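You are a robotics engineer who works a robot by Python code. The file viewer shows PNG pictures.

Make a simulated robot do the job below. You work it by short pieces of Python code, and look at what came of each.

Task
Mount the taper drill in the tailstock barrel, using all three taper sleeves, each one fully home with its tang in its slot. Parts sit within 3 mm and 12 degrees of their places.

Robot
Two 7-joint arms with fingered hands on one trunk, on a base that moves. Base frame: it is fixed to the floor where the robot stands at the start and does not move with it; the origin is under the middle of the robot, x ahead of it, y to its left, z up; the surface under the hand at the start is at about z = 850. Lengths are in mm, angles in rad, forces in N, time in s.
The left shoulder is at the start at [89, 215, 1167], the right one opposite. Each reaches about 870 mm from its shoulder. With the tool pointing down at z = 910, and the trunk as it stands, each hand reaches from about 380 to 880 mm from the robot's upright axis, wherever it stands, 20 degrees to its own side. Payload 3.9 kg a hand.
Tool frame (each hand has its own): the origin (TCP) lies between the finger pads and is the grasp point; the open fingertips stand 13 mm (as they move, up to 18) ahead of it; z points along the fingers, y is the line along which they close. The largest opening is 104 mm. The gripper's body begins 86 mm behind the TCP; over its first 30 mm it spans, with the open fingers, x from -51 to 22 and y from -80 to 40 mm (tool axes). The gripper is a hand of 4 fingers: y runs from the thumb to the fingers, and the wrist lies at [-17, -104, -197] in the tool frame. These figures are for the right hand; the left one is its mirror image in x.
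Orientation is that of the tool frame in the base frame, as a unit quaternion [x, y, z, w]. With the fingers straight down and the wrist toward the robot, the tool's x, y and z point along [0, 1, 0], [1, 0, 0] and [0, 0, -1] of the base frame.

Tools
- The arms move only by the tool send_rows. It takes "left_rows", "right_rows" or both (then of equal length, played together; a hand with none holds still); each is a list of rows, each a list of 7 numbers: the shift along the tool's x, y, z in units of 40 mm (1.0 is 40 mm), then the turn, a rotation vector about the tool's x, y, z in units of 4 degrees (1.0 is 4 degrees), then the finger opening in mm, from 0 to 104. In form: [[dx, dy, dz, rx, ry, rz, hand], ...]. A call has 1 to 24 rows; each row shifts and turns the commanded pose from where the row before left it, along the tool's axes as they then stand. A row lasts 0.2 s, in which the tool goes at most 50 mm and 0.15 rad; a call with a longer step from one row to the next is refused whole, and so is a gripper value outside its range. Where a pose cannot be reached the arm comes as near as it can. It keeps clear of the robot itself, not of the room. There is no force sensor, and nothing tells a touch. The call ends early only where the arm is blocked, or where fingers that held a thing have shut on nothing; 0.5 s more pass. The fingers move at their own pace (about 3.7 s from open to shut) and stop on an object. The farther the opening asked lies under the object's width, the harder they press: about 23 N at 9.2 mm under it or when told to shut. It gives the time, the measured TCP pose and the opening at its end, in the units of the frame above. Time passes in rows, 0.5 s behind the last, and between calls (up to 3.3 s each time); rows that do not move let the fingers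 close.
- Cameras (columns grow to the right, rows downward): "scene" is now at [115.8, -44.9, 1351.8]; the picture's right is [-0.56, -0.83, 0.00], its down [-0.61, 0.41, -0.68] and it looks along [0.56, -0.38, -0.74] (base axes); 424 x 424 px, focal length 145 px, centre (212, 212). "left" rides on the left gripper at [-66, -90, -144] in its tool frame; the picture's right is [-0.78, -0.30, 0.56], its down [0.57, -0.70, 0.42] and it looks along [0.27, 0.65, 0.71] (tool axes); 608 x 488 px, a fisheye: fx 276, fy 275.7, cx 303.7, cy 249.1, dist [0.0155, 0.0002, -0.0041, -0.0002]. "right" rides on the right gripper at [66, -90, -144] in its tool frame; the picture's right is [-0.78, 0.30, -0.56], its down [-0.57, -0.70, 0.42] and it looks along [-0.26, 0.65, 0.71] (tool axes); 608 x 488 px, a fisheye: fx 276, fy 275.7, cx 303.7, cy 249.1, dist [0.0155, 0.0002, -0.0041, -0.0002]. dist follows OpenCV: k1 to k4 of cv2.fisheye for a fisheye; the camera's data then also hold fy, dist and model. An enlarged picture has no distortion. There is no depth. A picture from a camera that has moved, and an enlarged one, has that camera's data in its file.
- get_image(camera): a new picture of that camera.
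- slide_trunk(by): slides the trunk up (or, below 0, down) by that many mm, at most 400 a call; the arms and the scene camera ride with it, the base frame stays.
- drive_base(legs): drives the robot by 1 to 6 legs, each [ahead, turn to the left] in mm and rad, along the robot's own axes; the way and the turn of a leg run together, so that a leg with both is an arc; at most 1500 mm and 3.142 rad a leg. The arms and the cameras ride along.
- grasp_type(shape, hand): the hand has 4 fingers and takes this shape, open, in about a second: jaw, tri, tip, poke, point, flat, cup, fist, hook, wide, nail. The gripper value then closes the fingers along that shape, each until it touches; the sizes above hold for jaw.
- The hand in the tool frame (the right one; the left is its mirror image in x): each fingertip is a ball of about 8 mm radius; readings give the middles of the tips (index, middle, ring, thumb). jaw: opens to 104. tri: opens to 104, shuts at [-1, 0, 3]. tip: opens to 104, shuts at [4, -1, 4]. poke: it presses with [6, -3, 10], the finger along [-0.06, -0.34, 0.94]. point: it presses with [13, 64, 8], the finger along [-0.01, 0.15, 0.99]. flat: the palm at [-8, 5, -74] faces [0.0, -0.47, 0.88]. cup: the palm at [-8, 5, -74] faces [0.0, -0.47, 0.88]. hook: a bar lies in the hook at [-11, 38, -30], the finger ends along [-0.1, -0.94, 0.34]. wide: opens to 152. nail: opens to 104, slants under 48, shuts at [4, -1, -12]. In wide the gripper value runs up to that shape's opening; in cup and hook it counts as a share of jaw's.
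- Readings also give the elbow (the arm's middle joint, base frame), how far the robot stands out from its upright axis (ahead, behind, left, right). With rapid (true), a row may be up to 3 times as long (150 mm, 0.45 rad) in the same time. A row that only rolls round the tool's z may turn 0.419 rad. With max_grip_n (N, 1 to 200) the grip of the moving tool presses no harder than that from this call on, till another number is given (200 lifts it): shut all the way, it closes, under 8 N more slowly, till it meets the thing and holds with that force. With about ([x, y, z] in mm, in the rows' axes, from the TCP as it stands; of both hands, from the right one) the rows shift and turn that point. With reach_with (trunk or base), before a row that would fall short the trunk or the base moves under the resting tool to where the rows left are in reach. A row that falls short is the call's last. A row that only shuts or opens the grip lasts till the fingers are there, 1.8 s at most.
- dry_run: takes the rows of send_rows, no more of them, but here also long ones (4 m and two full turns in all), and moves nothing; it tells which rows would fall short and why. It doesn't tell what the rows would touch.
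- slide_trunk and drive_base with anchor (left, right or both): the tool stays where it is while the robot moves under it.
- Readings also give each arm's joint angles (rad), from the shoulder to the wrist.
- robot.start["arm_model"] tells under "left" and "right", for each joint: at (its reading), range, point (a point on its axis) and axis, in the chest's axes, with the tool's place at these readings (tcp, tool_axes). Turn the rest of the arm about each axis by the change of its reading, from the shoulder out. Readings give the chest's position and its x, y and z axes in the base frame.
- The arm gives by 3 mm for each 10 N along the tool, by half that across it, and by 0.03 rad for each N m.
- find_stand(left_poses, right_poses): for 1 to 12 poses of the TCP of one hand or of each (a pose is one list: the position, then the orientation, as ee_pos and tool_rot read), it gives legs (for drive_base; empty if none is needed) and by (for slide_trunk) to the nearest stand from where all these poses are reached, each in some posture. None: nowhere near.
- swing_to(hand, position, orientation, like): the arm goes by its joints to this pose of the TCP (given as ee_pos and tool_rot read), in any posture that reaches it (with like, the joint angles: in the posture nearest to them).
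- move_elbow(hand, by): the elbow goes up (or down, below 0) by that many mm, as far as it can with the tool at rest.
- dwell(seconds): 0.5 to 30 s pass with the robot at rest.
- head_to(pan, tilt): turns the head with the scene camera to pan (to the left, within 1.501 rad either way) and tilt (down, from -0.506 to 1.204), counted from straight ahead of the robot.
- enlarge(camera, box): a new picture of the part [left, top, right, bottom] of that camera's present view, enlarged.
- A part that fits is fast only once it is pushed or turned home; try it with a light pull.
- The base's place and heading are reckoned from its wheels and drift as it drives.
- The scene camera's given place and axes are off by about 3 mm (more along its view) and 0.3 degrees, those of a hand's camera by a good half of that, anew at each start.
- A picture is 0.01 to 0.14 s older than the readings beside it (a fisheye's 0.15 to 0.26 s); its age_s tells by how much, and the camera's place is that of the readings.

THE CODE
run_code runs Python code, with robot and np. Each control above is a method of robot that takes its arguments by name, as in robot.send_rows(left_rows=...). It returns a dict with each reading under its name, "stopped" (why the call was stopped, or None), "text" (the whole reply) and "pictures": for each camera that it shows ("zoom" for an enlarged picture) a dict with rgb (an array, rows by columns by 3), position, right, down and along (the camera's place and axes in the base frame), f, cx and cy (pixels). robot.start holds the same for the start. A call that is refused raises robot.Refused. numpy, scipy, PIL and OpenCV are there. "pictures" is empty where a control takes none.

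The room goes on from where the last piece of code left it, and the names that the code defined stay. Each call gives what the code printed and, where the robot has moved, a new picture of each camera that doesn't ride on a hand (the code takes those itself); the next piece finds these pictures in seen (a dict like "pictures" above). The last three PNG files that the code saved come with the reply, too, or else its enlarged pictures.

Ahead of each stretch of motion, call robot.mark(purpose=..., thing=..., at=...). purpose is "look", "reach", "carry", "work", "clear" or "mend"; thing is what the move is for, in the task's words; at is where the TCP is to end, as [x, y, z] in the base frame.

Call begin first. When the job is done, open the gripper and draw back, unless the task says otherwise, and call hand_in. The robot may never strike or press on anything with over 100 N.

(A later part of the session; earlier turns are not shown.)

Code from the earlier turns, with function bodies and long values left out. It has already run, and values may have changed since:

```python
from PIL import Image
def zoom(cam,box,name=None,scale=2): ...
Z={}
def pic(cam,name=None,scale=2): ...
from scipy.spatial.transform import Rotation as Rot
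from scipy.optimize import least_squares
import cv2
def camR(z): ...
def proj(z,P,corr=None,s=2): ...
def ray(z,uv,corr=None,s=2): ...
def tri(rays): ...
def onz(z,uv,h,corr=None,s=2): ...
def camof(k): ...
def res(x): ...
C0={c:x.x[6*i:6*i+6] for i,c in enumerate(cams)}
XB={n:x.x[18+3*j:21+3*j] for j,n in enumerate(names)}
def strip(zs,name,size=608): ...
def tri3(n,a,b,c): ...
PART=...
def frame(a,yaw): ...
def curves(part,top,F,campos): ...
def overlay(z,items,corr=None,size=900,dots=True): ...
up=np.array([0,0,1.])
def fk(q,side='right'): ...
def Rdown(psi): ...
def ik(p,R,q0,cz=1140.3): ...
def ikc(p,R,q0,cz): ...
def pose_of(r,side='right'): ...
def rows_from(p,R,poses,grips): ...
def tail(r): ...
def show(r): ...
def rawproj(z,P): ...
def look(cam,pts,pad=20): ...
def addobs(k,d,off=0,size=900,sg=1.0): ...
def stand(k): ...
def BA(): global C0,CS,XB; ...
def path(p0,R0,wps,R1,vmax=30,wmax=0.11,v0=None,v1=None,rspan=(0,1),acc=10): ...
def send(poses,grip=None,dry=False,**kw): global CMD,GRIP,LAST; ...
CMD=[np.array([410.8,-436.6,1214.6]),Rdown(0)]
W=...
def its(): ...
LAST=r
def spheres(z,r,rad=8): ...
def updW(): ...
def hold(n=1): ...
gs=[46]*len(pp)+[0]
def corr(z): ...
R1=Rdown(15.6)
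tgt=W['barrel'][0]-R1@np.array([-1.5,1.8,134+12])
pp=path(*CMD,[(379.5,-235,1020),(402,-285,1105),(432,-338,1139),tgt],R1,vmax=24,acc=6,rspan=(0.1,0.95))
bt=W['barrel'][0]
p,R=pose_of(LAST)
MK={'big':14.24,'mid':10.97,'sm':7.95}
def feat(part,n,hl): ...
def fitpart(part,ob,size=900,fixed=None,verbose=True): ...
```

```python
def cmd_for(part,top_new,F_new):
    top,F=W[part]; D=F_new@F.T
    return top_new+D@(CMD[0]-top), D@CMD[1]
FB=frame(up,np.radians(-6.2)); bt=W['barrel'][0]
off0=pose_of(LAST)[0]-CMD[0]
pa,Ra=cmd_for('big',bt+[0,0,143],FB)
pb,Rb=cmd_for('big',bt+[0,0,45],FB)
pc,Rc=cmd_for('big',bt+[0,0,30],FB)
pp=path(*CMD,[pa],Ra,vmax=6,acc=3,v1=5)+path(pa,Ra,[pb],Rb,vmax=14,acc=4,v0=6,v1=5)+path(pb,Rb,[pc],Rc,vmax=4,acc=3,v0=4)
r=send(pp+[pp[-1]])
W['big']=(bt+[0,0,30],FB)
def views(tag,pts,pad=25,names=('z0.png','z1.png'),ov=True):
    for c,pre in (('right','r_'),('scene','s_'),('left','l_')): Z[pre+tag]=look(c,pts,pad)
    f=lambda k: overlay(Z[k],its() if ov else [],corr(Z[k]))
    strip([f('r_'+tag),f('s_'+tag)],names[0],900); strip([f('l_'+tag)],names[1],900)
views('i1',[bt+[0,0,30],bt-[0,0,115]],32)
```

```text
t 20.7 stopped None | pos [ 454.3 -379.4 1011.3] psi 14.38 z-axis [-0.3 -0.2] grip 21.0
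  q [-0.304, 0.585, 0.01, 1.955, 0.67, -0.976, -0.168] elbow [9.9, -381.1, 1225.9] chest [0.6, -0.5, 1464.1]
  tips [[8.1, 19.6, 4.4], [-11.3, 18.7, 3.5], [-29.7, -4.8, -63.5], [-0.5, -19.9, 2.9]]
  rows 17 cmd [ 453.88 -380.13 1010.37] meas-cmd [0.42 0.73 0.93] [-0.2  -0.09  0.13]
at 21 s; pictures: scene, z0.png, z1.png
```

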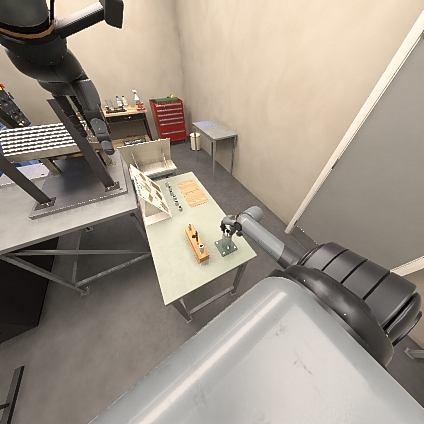

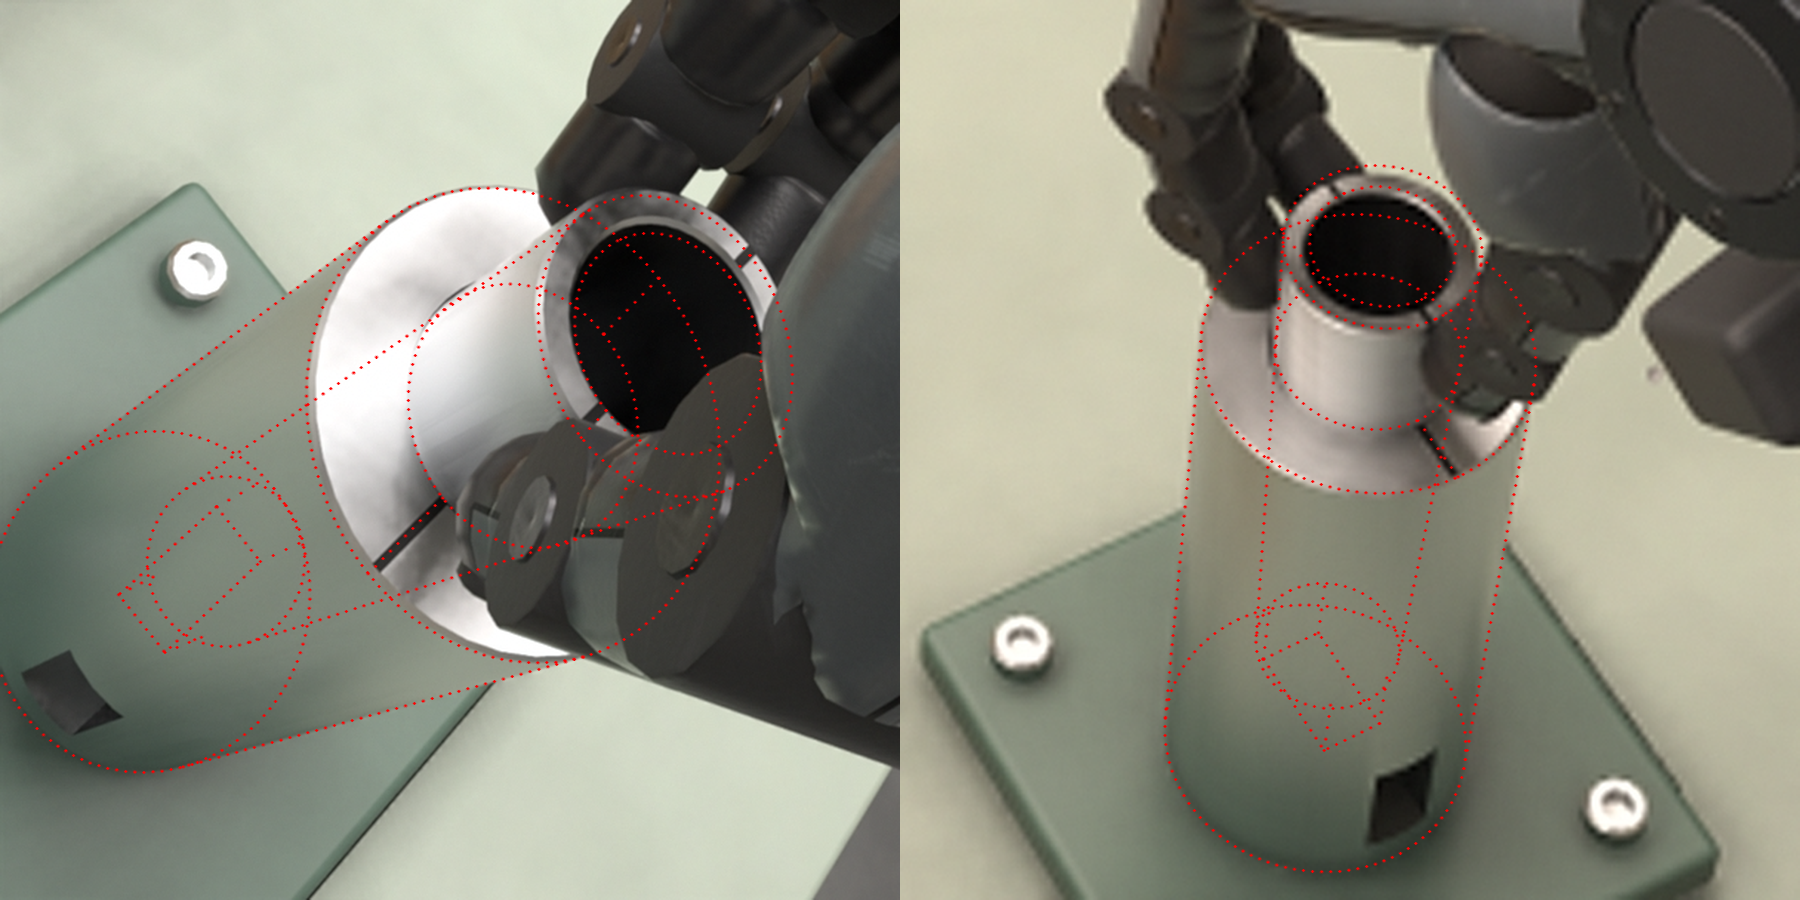

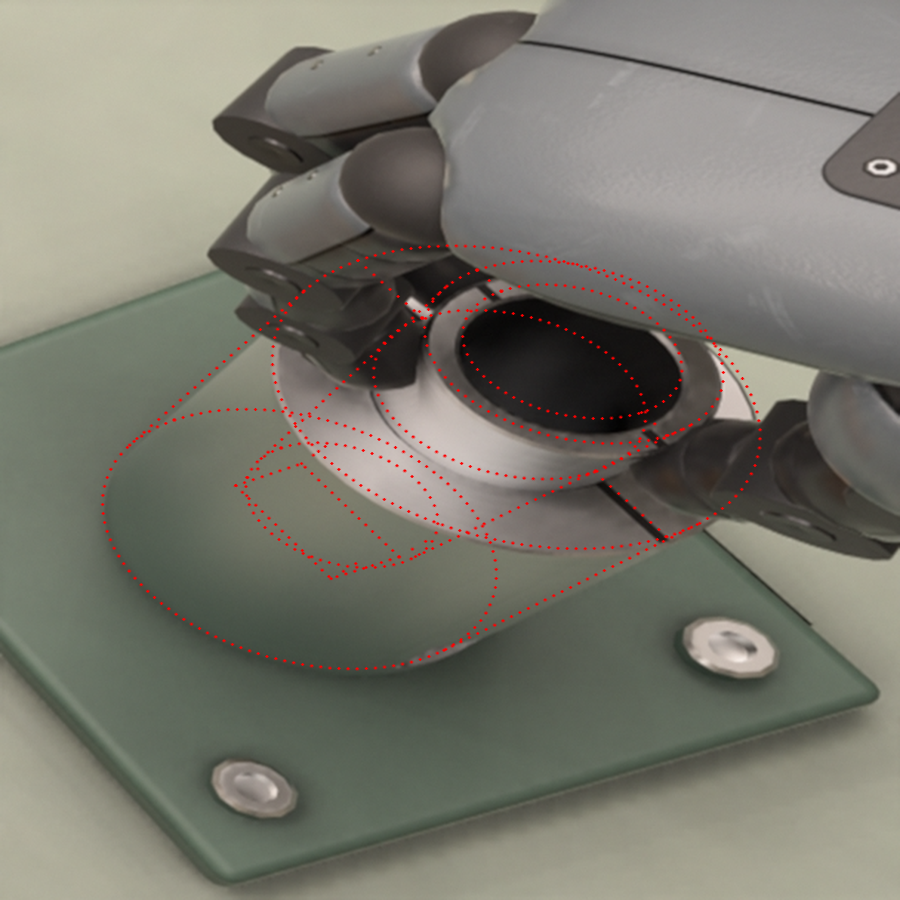

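```python
def vert(dzs): 
    out=[];p=CMD[0].copy()
    for d in dzs: p=p+[0,0,d]; out.append((p,CMD[1].copy()))
    return out
robot.mark(purpose='work',thing='large taper sleeve',at=[454,-380,1003])
r=send(vert([-3,-3,-3,-3,-2.5,-2,0]))
W['big']=(bt+[0,0,22.5],FB)
views('i2',[bt+[0,0,30],bt-[0,0,115]],32)
```

```text
t 22.2 stopped None | pos [ 453.9 -379.4 1002.8] psi 14.29 z-axis [-0.14 -0.18] grip 21.5
  q [-0.297, 0.576, 0.0, 1.922, 0.672, -0.946, -0.183] elbow [9.8, -380.7, 1225.7] chest [0.4, 0.3, 1464.0]
  tips [[8.4, 17.9, 4.0], [-10.9, 18.6, 3.1], [-29.7, -4.8, -63.5], [0.5, -19.8, 1.7]]
  rows 7 cmd [ 453.88 -380.13  993.87] meas-cmd [0.02 0.73 8.93] [-0.18 -0.25  0.04]
at 22 s; pictures: scene, z0.png, z1.png
```

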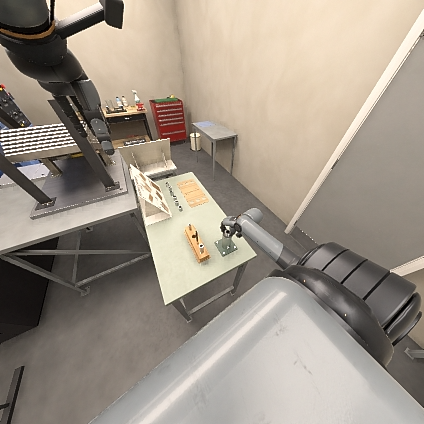

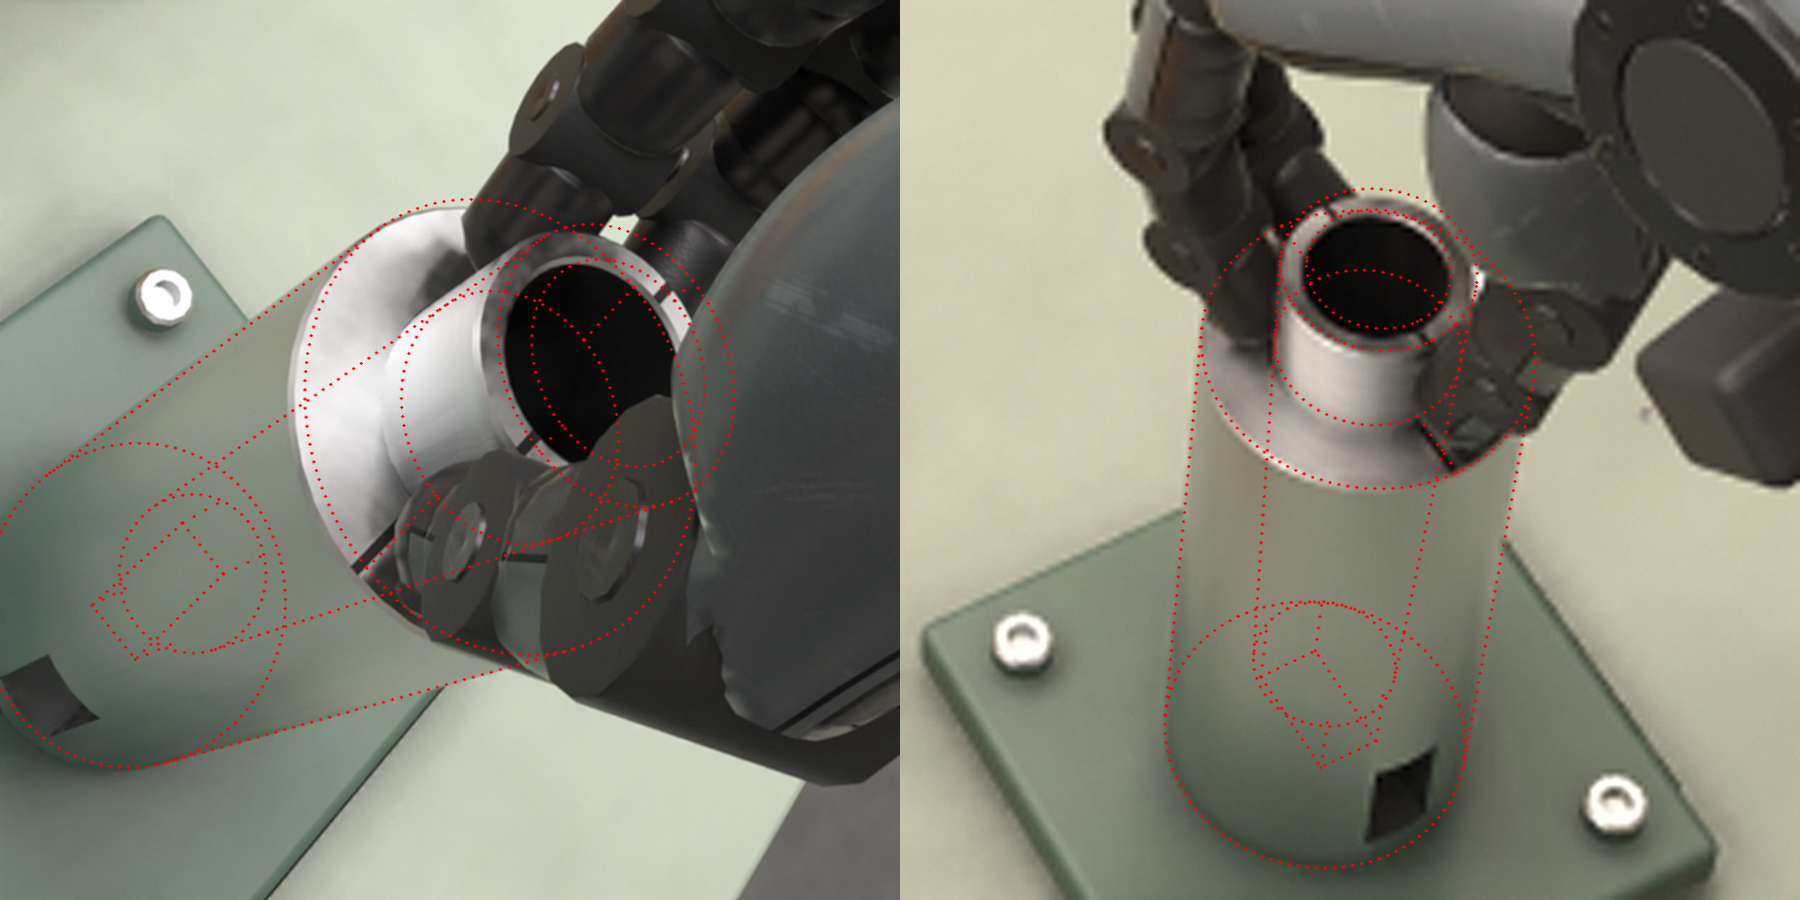

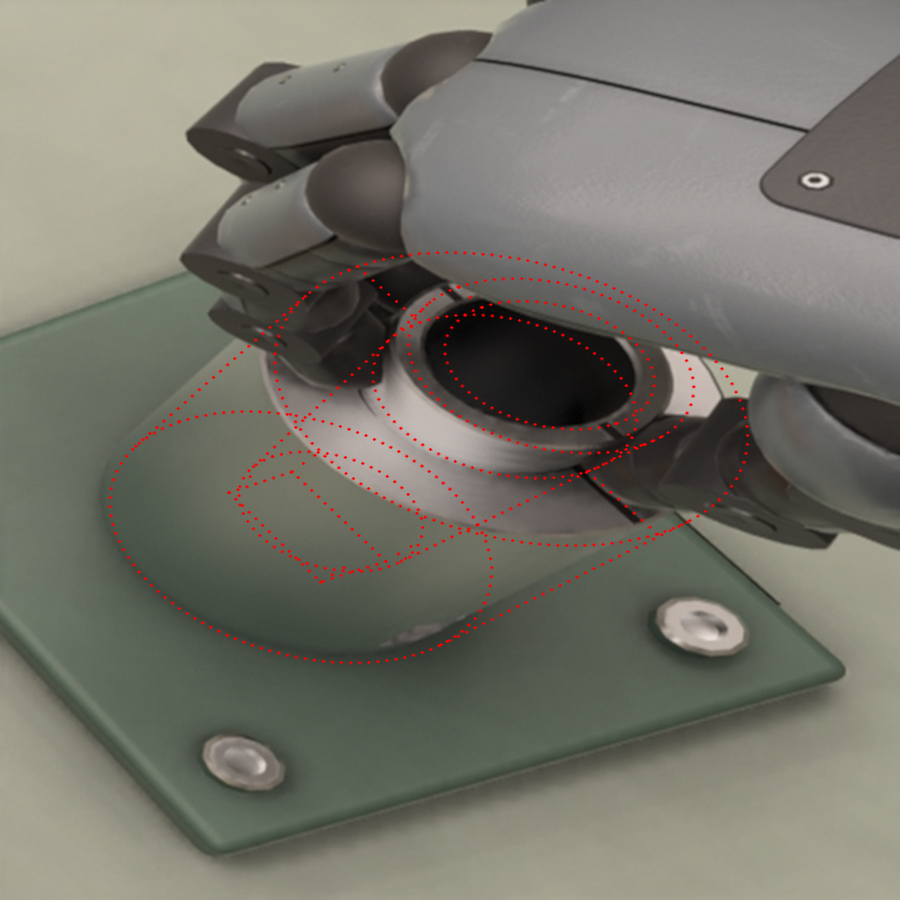

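```python
print(LAST['text'])
for k in ('l_h1','l_i1','l_i2','r_i1','r_i2','s_i1','s_i2'): print(k,Z[k]['position'],np.round(Z[k]['along'],4).tolist(),Z[k]['age_s'],Z[k]['f'],Z[k]['cx'],Z[k]['cy'],Z[k]['box'])
```

```text
clock: 22.2
left_ee_pos: [503.4, -35.9, 1558.2]
left_tool_rot: [0.707, 0.707, 0.0, -0.001]
left_grip_width: 103.7
left_shape: jaw
left_fingertips: [[-12.0, 59.3, 2.6], [10.9, 60.0, 4.1], [34.7, 60.5, -0.3], [-0.1, -60.4, 0.8]]
left_joint angles: [1.946, 0.798, -1.023, 1.485, -1.724, 1.752, -2.056]
left_elbow: [328.9, 289.8, 1632.9]
right_ee_pos: [453.9, -379.4, 1002.8]
right_tool_rot: [0.614, 0.79, -0.002, 0.0]
right_grip_width: 21.5
right_shape: tri
right_fingertips: [[8.4, 17.9, 4.0], [-10.9, 18.6, 3.1], [-29.7, -4.8, -63.5], [0.5, -19.8, 1.7]]
right_joint angles: [-0.297, 0.576, 0.0, 1.922, 0.672, -0.946, -0.183]
right_elbow: [9.8, -380.7, 1225.7]
right joints allow a turn about the tool's z of: [1.745, -3.316]
trunk travel left (down, up): [-918.0, 22.0]
robot x, y, heading: [-1.9, -0.9, 0.005]
stands out: [580.0, 235.0, 365.0, 460.0]
chest position: [0.4, 0.3, 1464.0]
chest axes: [[1.0, 0.0, 0.0006], [0.0, 1.0, -0.0005], [-0.0006, 0.0005, 1.0]]
head pan, tilt: [-0.599, 0.826]
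l_h1 [ 413.5 -104.3 1701.9] [0.6468, 0.2664, -0.7146] 0.165 1293.9 -1511.7 43.0 [544, 264, 586, 306]
l_i1 [ 413.8 -104.4 1701.8] [0.6467, 0.2665, -0.7147] 0.176 1682.8 -1866.5 -143.0 [536, 282, 571, 317]
l_i2 [ 412.9 -102.5 1701.9] [0.6494, 0.2651, -0.7127] 0.181 1624.2 -1801.4 -133.4 [536, 282, 572, 318]
r_i1 [ 351.1 -338.8 1157.3] [0.6907, -0.097, -0.7166] 0.233 1142.0 440.1 8.9 [210, 247, 340, 378]
r_i2 [ 350.3 -338.1 1143.9] [0.6929, -0.0975, -0.7143] 0.238 1053.4 384.4 47.5 [214, 237, 357, 380]
s_i1 [ 116.8  -45.7 1675.4] [0.5597, -0.3816, -0.7356] 0.044 2317.6 -28.0 -188.0 [216, 226, 238, 248]
s_i2 [ 114.7  -44.  1675.7] [0.5607, -0.3823, -0.7345] 0.049 2317.6 -28.0 -188.0 [216, 226, 238, 248]
at 22 s; pictures: none, as the robot has not moved
```

```python
robot.mark(purpose='work',thing='large taper sleeve',at=[454,-380,1004])
r=send(vert([4,4,2.5,2,0,0]))
views('i3',[bt+[0,0,30],bt],32)
print(Z['r_i3']['position'])
```

```text
t 23.5 stopped None | pos [ 454.5 -378.5 1007.2] psi 14.38 z-axis [-0.32 -0.04] grip 20.9
  q [-0.304, 0.583, 0.007, 1.946, 0.674, -0.967, -0.171] elbow [8.2, -380.2, 1227.7] chest [1.1, -0.1, 1464.5]
  tips [[8.4, 17.9, 4.0], [-11.2, 19.1, 3.7], [-29.7, -4.8, -63.5], [0.0, -20.3, 3.0]]
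  rows 6 cmd [ 453.88 -380.13 1006.37] meas-cmd [0.62 1.63 0.83] [-0.04 -0.07  0.13]
[ 350.8 -338.3 1151.5]
at 24 s; pictures: scene, z0.png, z1.png
```

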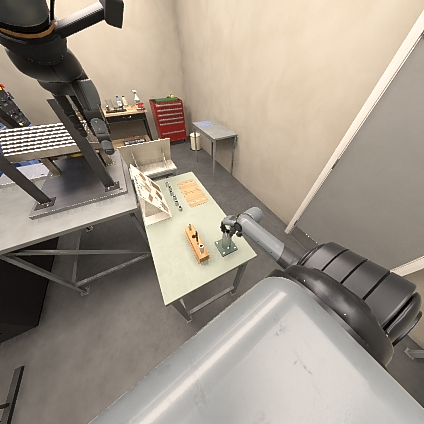

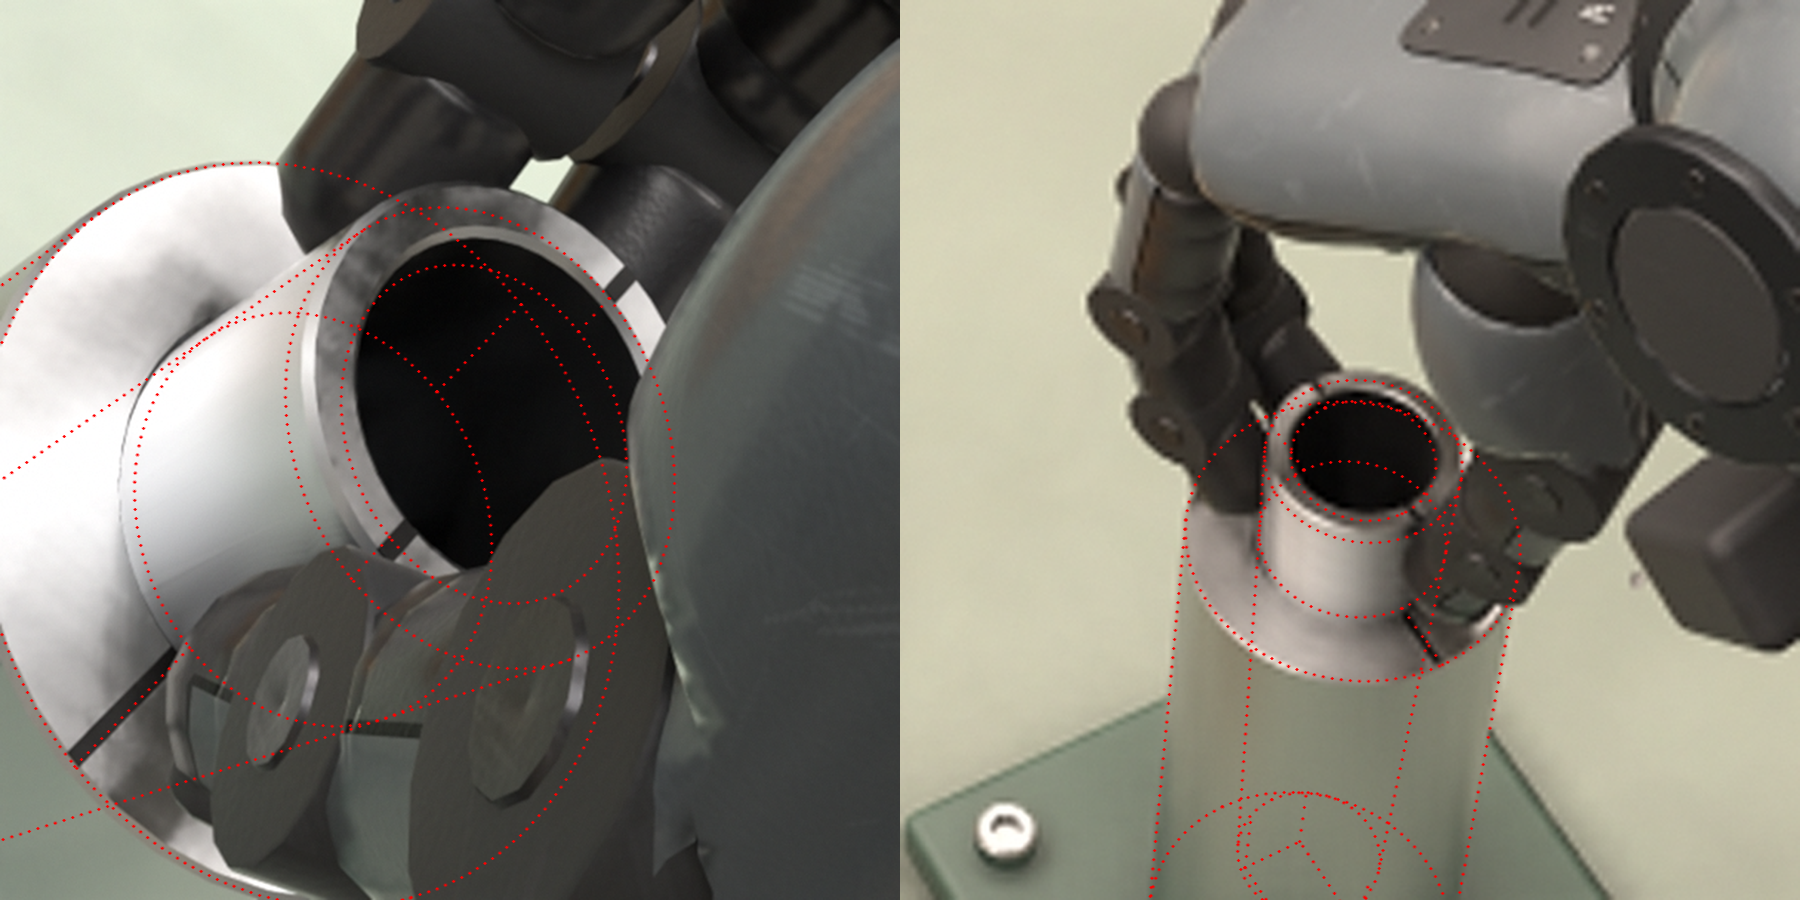

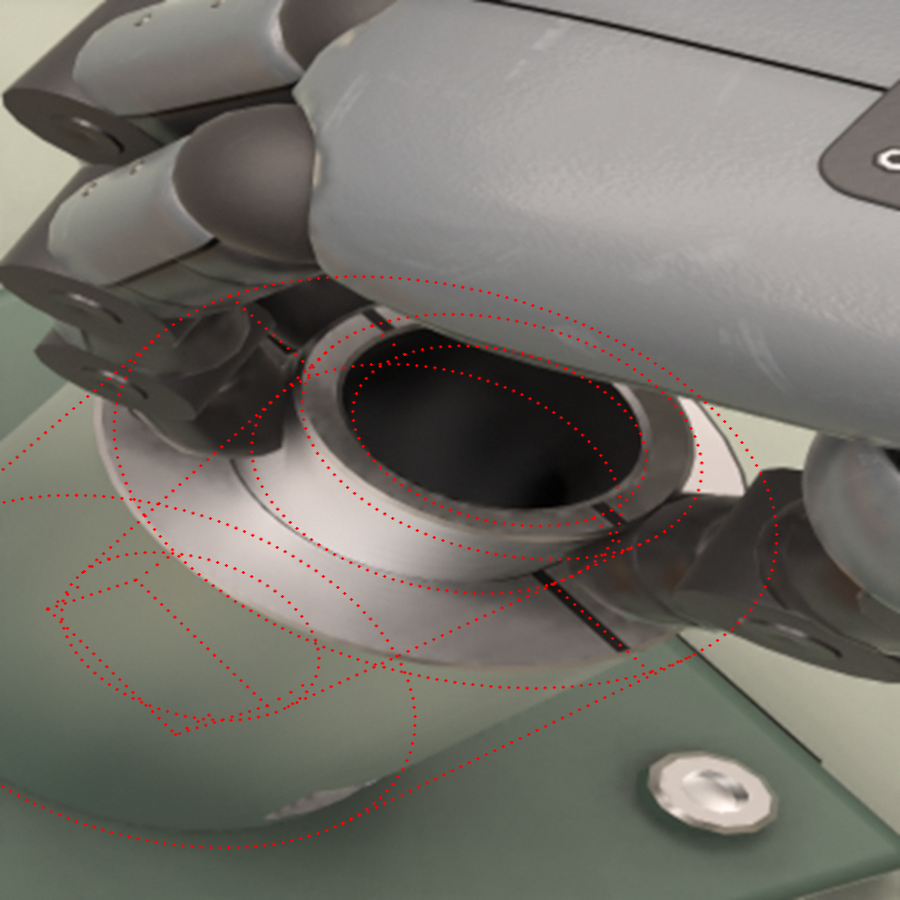

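```python
def fitseat(part,ob,size=900,base=None,verbose=True):
    """part upright near the barrel's axis: height, yaw, small offset; each picture gets its own camera correction"""
    ks=list(ob); b=W['barrel'][0]
    def res(x):
        top=b+x[:3]; F=frame(up,x[3]); out=[x[:2]/0.15]
        for i,k in enumerate(ks):
            c=x[4+6*i:10+6*i]; out.append(c/np.array([1,1,1,.002,.002,.002]))
        for i,k in enumerate(ks):
            off,d=ob[k]; z=Z[k]; s=size/z['rgb'].shape[1]; c=C0[z['cam']]+x[4+6*i:10+6*i]
            for n,uv in d.items():
                P=XB[n] if n in XB else top+F@feat(part,n,0)
                out.append((proj(z,P,c,s)+[off,0]-uv)/1.2)
        return np.concatenate(out)
    s=least_squares(res,np.r_[0,0,25,-0.1,np.zeros(6*len(ks))],x_scale='jac'); sd=np.sqrt(np.diag(np.linalg.inv(s.jac.T@s.jac)))
    for i,k in enumerate(ks): Z[k]['corr']=C0[Z[k]['cam']]+s.x[4+6*i:10+6*i]
    print(part,'offset',s.x[:3],'yaw %.2f'%np.degrees(s.x[3]),'sd',sd[2].round(2),np.degrees(sd[3]).round(2),'rms px',(np.sqrt(np.mean(s.fun[2+6*len(ks):]**2))*1.2).round(2))
    if verbose:
        for i,k in enumerate(ks): print('  ',k,Z[k]['position']+camR(Z[k])@Z[k]['corr'][:3])
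    return b+s.x[:3],frame(up,s.x[3])
fitseat('big',{'r_i1':(0,dict(mf=(745,253),mn=(595,412),bar_no=(378,566),boltA=(197,269))),
 's_i1':(900,dict(mf=(1333,189),mn=(1428,316),bar_no=(1456,474),bar_ni=(1422,426),boltA=(1023,642),boltC=(1616,806))),
 'l_i1':(0,dict(mf=(485,289),mn=(654,437),bar_no=(663,539),bar_ni=(604,482),boltB=(254,788),boltC=(730,647)))})
fitseat('big',{'r_i2':(0,dict(mf=(667,289),mn=(527,441),bar_no=(357,569),boltA=(164,296))),
 's_i2':(900,dict(mf=(1332,212),mn=(1424,337),bar_no=(1454,469),bar_ni=(1421,421),boltA=(1023,640),boltC=(1614,801))),
 'l_i2':(0,dict(mf=(453,291),mn=(612,432),bar_no=(637,522),bar_ni=(581,467),boltB=(243,763),boltC=(702,626)))})
fitseat('big',{'r_i3':(0,dict(mf=(621,284),mn=(397,540),bar_no=(73,759))),
 's_i3':(900,dict(mf=(1320,389),mn=(1413,514),bar_no=(1440,661),bar_ni=(1406,614),boltA=(1006,829))),
 'l_i3':(0,dict(mf=(378,318),mn=(609,514),bar_no=(623,649),bar_ni=(538,573),boltC=(713,791)))});
```

```text
big offset [-0.01  0.46 29.39] yaw -6.21 sd 0.27 0.26 rms px 1.28
   r_i1 [ 350.63 -339.91 1155.73]
   s_i1 [ 115.72  -47.2  1677.28]
   l_i1 [ 415.38 -103.66 1700.54]
big offset [-0.1   0.27 21.51] yaw -6.30 sd 0.27 0.28 rms px 1.35
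   r_i2 [ 351.12 -339.83 1144.47]
   s_i2 [ 113.37  -45.06 1677.31]
   l_i2 [ 413.77 -101.71 1700.43]
big offset [-0.33  0.16 26.49] yaw -5.20 sd 0.25 0.2 rms px 1.23
   r_i3 [ 351.65 -339.38 1150.69]
   s_i3 [ 116.38  -47.53 1677.23]
   l_i3 [ 416.77 -104.08 1700.46]
at 24 s; pictures: none, as the robot has not moved
```

```python
robot.mark(purpose='work',thing='large taper sleeve',at=[454,-380,1001])
r=send(vert([5,5,0,-5,-6,-6,-5,-4,-3,0,0]))
W['big']=(bt+[0,0,21.5],FB)
views('i4',[bt+[0,0,30],bt-[0,0,115]],32)
print(Z['r_i4']['position'],r['chest axes'])
```

```text
t 26.0 stopped None | pos [ 455.  -379.9  999.9] psi 14.29 z-axis [ 0.09 -0.07] grip 21.7
  q [-0.295, 0.578, -0.003, 1.915, 0.672, -0.937, -0.183] elbow [13.4, -378.3, 1226.7] chest [-2.0, 0.8, 1463.7]
  tips [[8.0, 17.1, 3.6], [-11.3, 19.2, 2.7], [-29.7, -4.8, -63.5], [-0.3, -20.3, 2.0]]
  rows 11 cmd [ 453.88 -380.13  987.37] meas-cmd [ 1.12  0.23 12.53] [-0.07 -0.48  0.04]
[ 350.5 -337.6 1143.9] [[1.0, -0.0002, 0.0015], [0.0002, 1.0, -0.0011], [-0.0015, 0.0011, 1.0]]
at 26 s; pictures: scene, z0.png, z1.png
```

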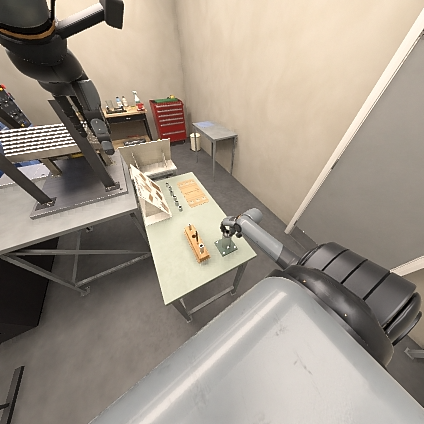

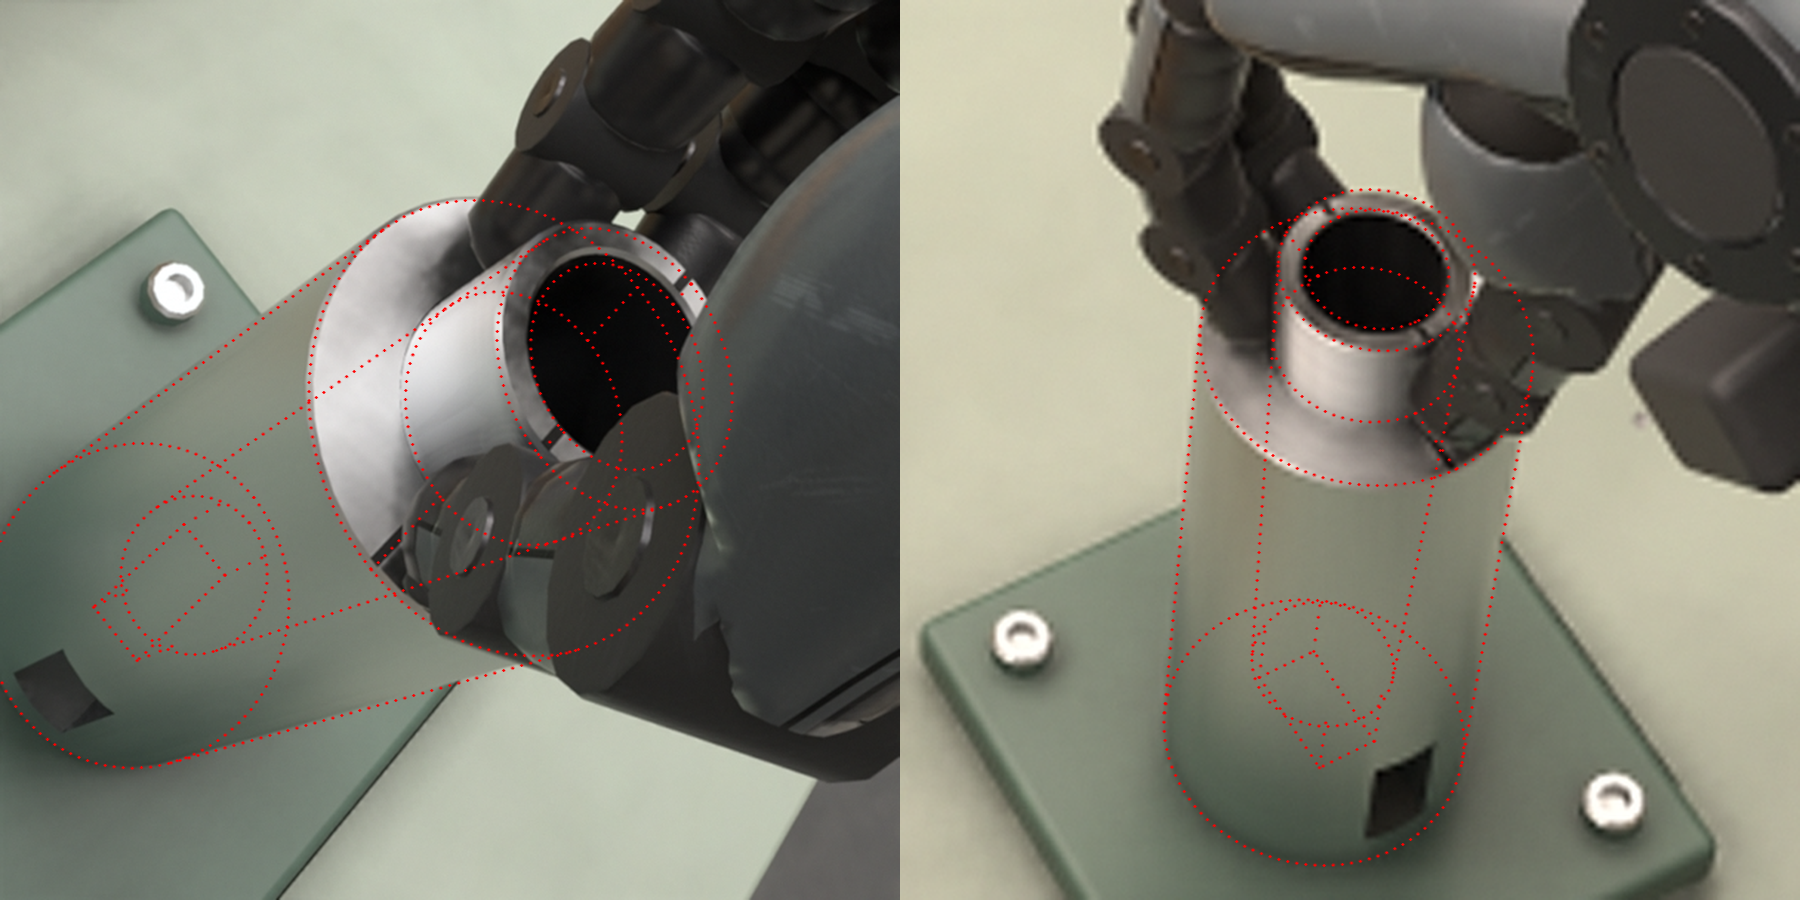

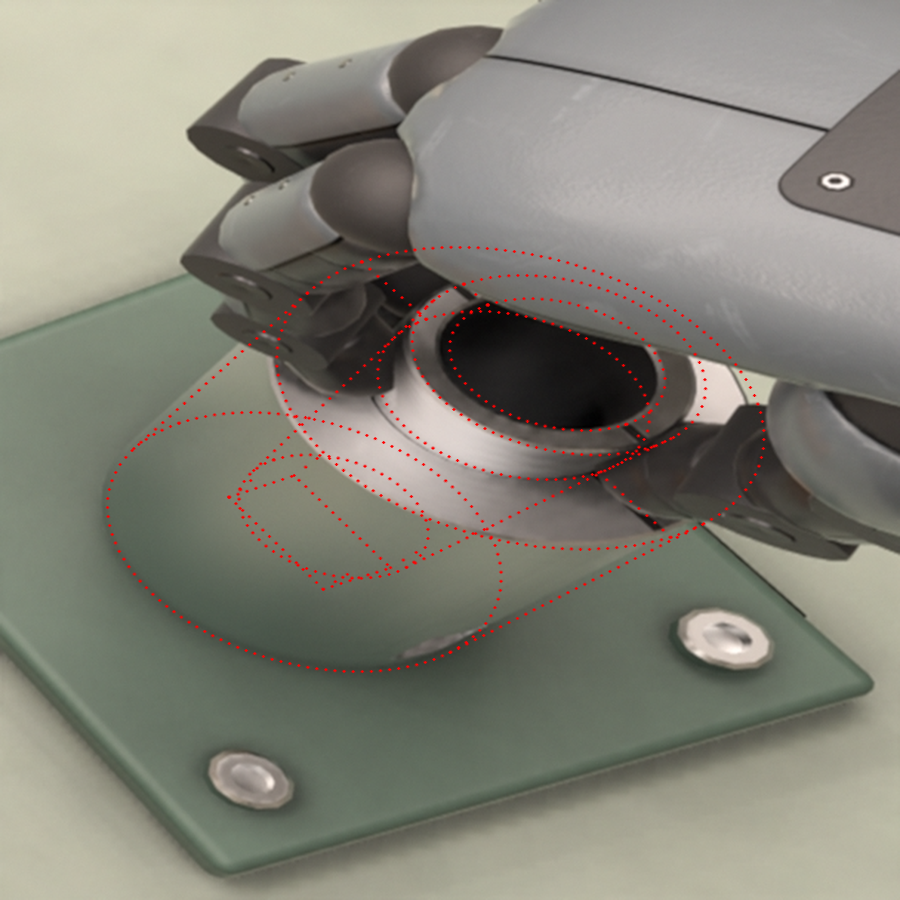

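```python
fitseat('big',{'r_i4':(0,dict(mf=(684,279),mn=(552,438),bar_no=(374,560),boltA=(176,290))),
 's_i4':(900,dict(mf=(1329,209),mn=(1422,334),bar_no=(1453,467),bar_ni=(1419,419),boltA=(1023,638),boltC=(1613,799))),
 'l_i4':(0,dict(mf=(464,292),mn=(636,435),bar_no=(662,528),bar_ni=(603,474),boltB=(251,780),boltC=(726,638)))})
r=send(vert([5,5,3,2,0,0]))
views('i5',[bt+[0,0,30],bt-[0,0,115]],32)
print(Z['r_i5']['position'],r['chest axes'])
```

```text
big offset [ 0.05  0.21 21.53] yaw -4.50 sd 0.26 0.27 rms px 1.53
   r_i4 [ 350.33 -338.9  1143.1 ]
   s_i4 [ 111.72  -44.52 1677.69]
   l_i4 [ 413.33 -100.68 1701.23]
t 27.3 stopped None | pos [ 453.6 -379.5 1001.9] psi 14.38 z-axis [-0.41  0.03] grip 19.5
  q [-0.3, 0.565, 0.009, 1.929, 0.67, -0.962, -0.19] elbow [11.7, -374.3, 1224.3] chest [1.5, -0.3, 1464.4]
  tips [[8.1, 18.0, 4.3], [-11.0, 18.8, 4.2], [-29.7, -4.8, -63.5], [-0.5, -20.2, 2.2]]
  rows 6 cmd [ 453.88 -380.13 1002.37] meas-cmd [-0.28  0.63 -0.47] [0.03 0.02 0.13]
[ 350.2 -338.5 1147.1] [[1.0, 0.0003, -0.0009], [-0.0003, 1.0, 0.0006], [0.0009, -0.0006, 1.0]]
at 27 s; pictures: scene, z0.png, z1.png
```

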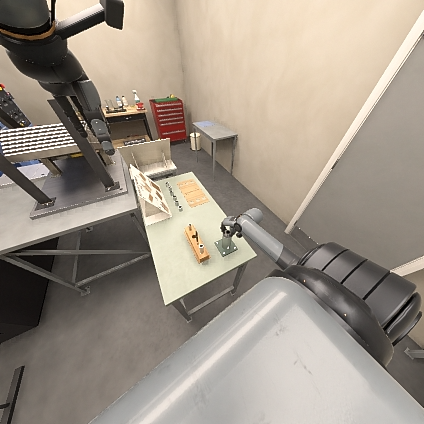

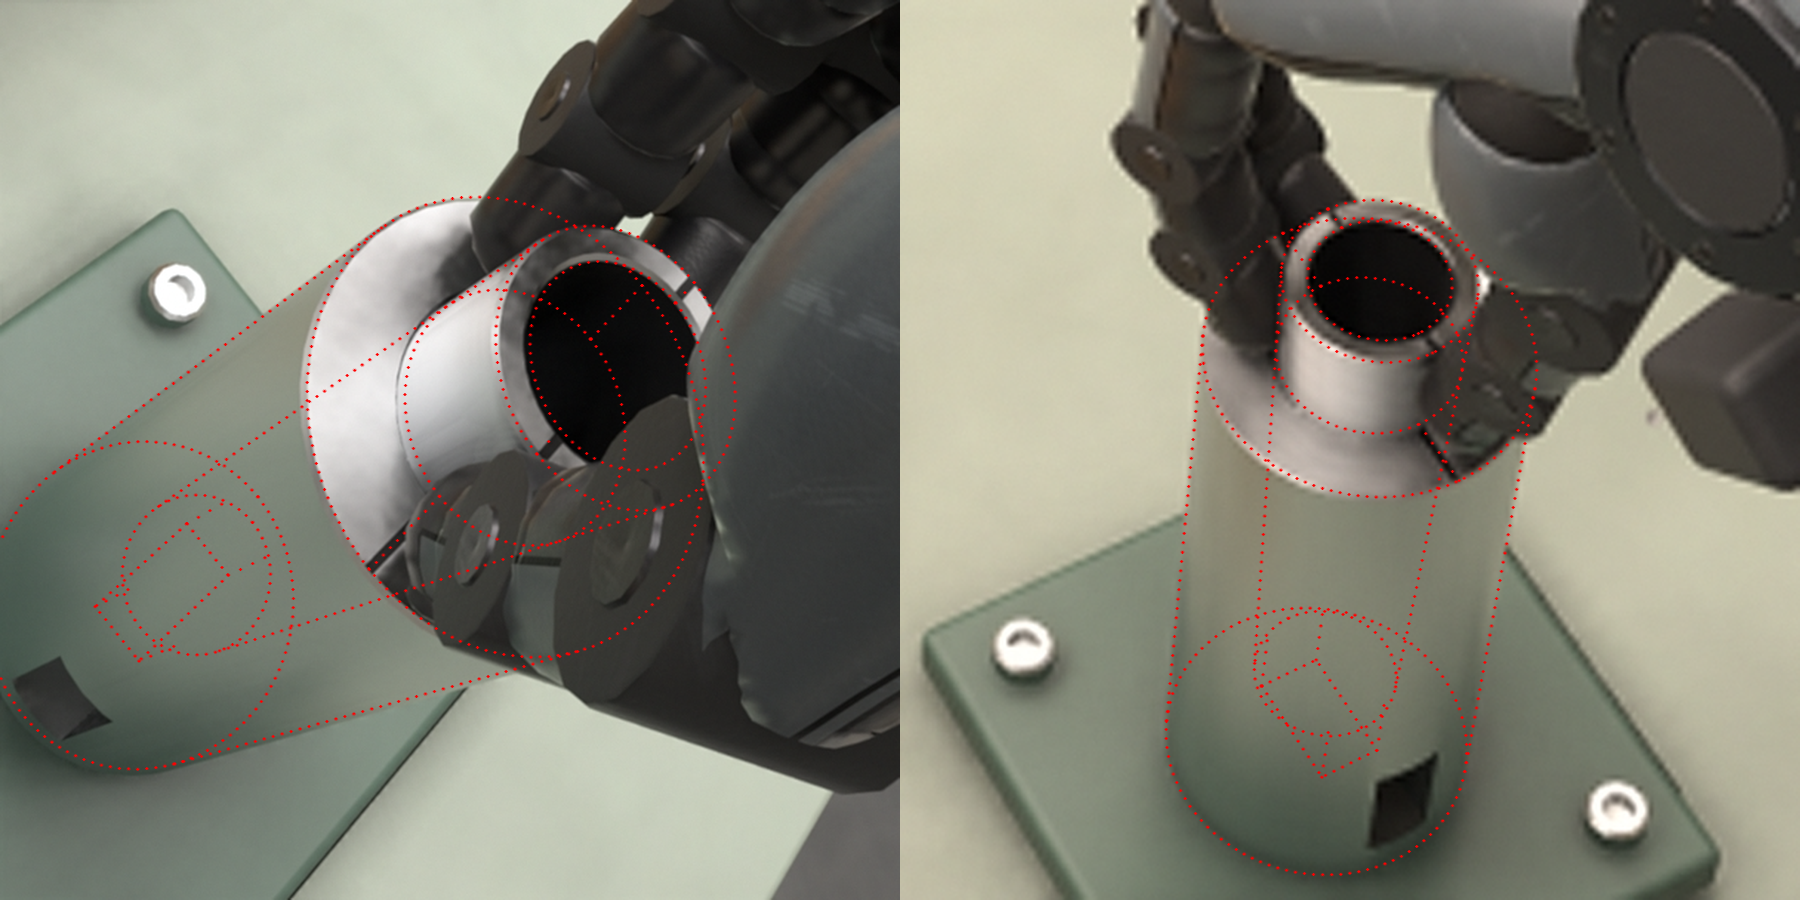

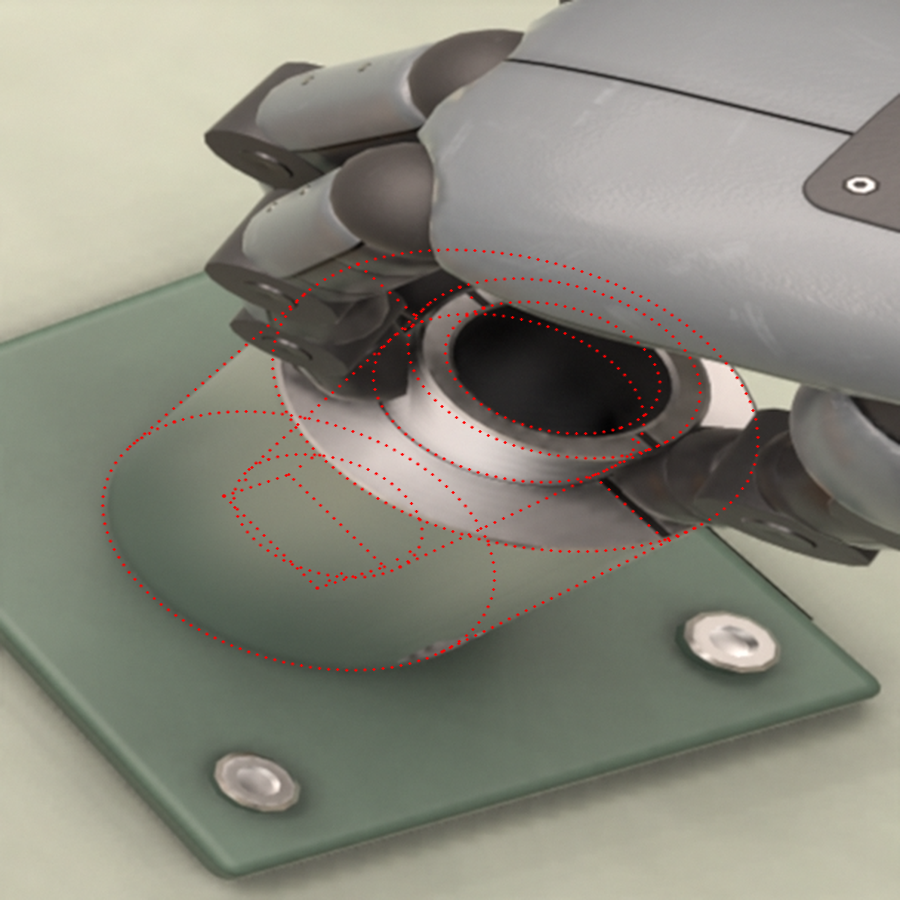

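```python
fitseat('big',{'r_i5':(0,dict(mf=(686,286),mn=(547,447),bar_no=(367,568),boltA=(177,292))),
 's_i5':(900,dict(mf=(1336,217),mn=(1430,343),bar_no=(1457,478),bar_ni=(1423,430),boltA=(1025,647),boltC=(1617,810))),
 'l_i5':(0,dict(mf=(478,298),mn=(650,440),bar_no=(667,536),bar_ni=(606,481),boltB=(257,783),boltC=(732,642)))})
def rectify(z,center,half=30,n=450,c=None,F=None):
    F=np.eye(3) if F is None else F
    g=(np.arange(n)+.5)/n*2*half-half; U,V=np.meshgrid(g,g)
    P=center+(-V.ravel())[:,None]*F[:,0]+(-U.ravel())[:,None]*F[:,1]
    uv=(proj(z,P,corr(z) if c is None else c,1)-0.5).astype(np.float32).reshape(n,n,2)
    return cv2.remap(z['rgb'],uv[...,0],uv[...,1],cv2.INTER_CUBIC)
Image.fromarray(np.concatenate([np.concatenate([rectify(Z[c+k],bt+[5,-5,0],36,400) for k in ('i1','i2','i3','i4','i5')],1) for c in ('r_','l_')],0)).save('z0.png')
```

```text
big offset [-0.28 -0.02 22.61] yaw -4.64 sd 0.26 0.27 rms px 1.29
   r_i5 [ 350.56 -339.66 1147.59]
   s_i5 [ 115.57  -46.88 1677.97]
   l_i5 [ 415.91 -102.98 1700.73]
at 27 s; pictures: z0.png
```

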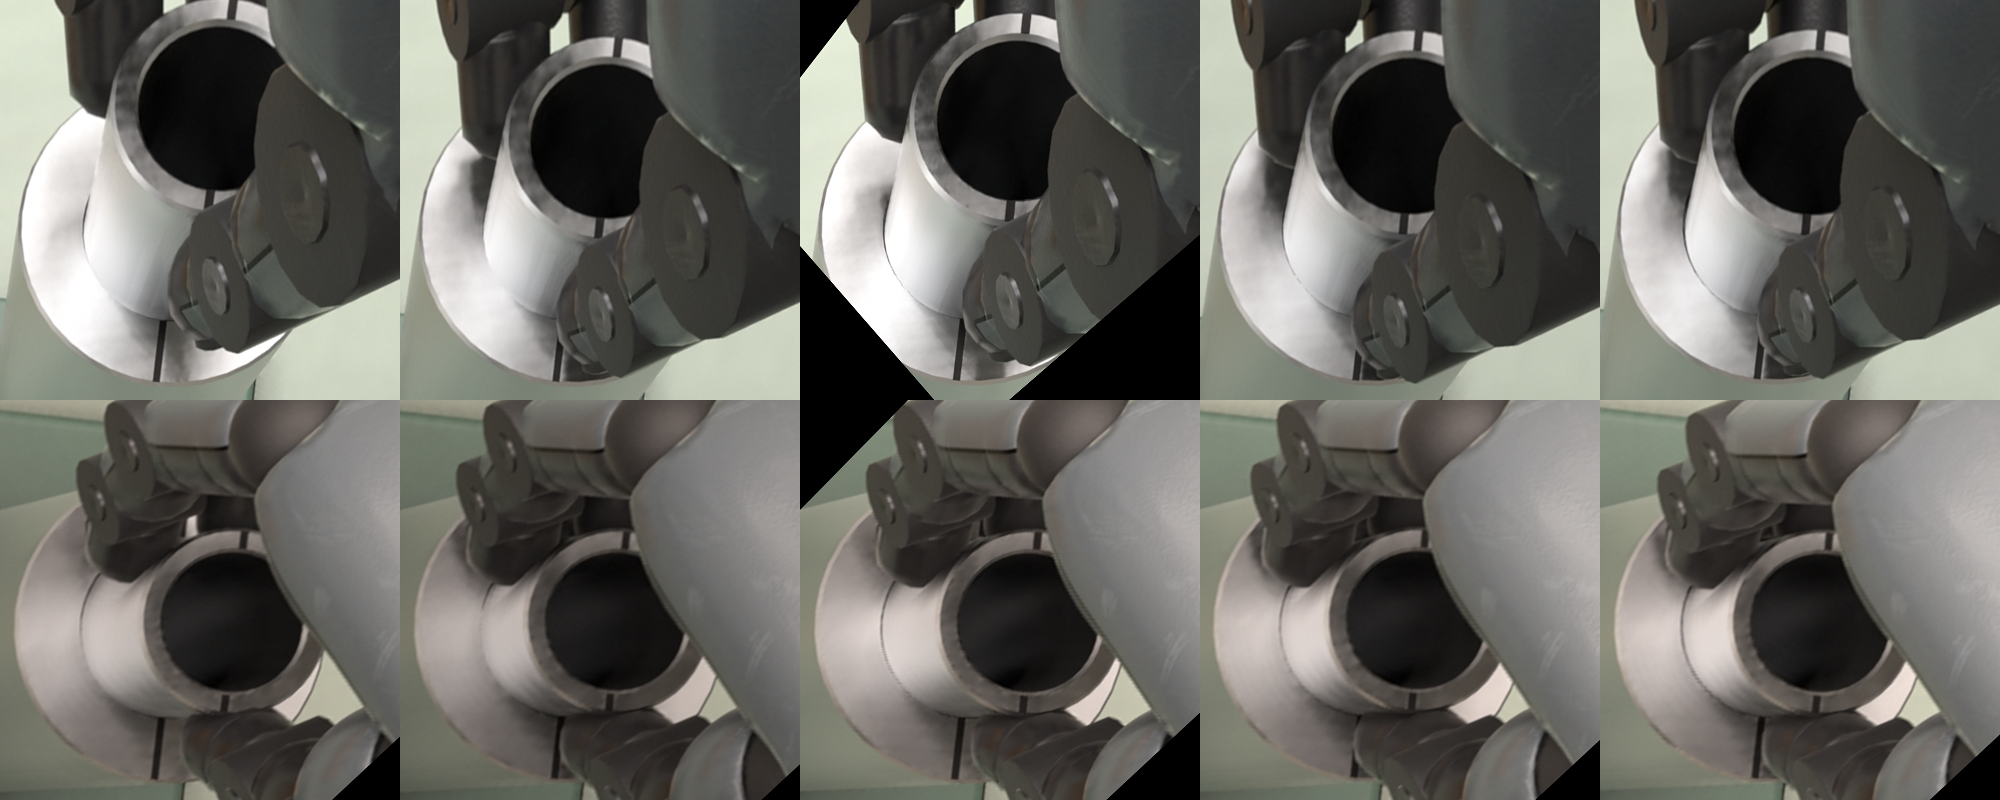

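```python
r=send(vert([1.1,1.1,0,0]))
views('i6',[bt+[0,0,30],bt-[0,0,115]],32)
print(Z['r_i6']['position'],r['chest axes'])
```

```text
t 28.3 stopped None | pos [ 453.4 -378.9 1004. ] psi 14.38 z-axis [-0.34  0.12] grip 19.5
  q [-0.302, 0.567, 0.012, 1.936, 0.672, -0.967, -0.188] elbow [11.1, -374.2, 1225.8] chest [1.6, 0.1, 1464.5]
  tips [[8.1, 18.0, 4.3], [-11.0, 18.8, 4.2], [-29.7, -4.8, -63.5], [-0.5, -20.2, 2.2]]
  rows 4 cmd [ 453.88 -380.13 1004.57] meas-cmd [-0.48  1.23 -0.57] [ 0.12 -0.05  0.13]
[ 350.7 -339.2 1149.5] [[1.0, 0.0, -0.0011], [0.0, 1.0, 0.0003], [0.0011, -0.0003, 1.0]]
at 28 s; pictures: scene, z0.png, z1.png
```

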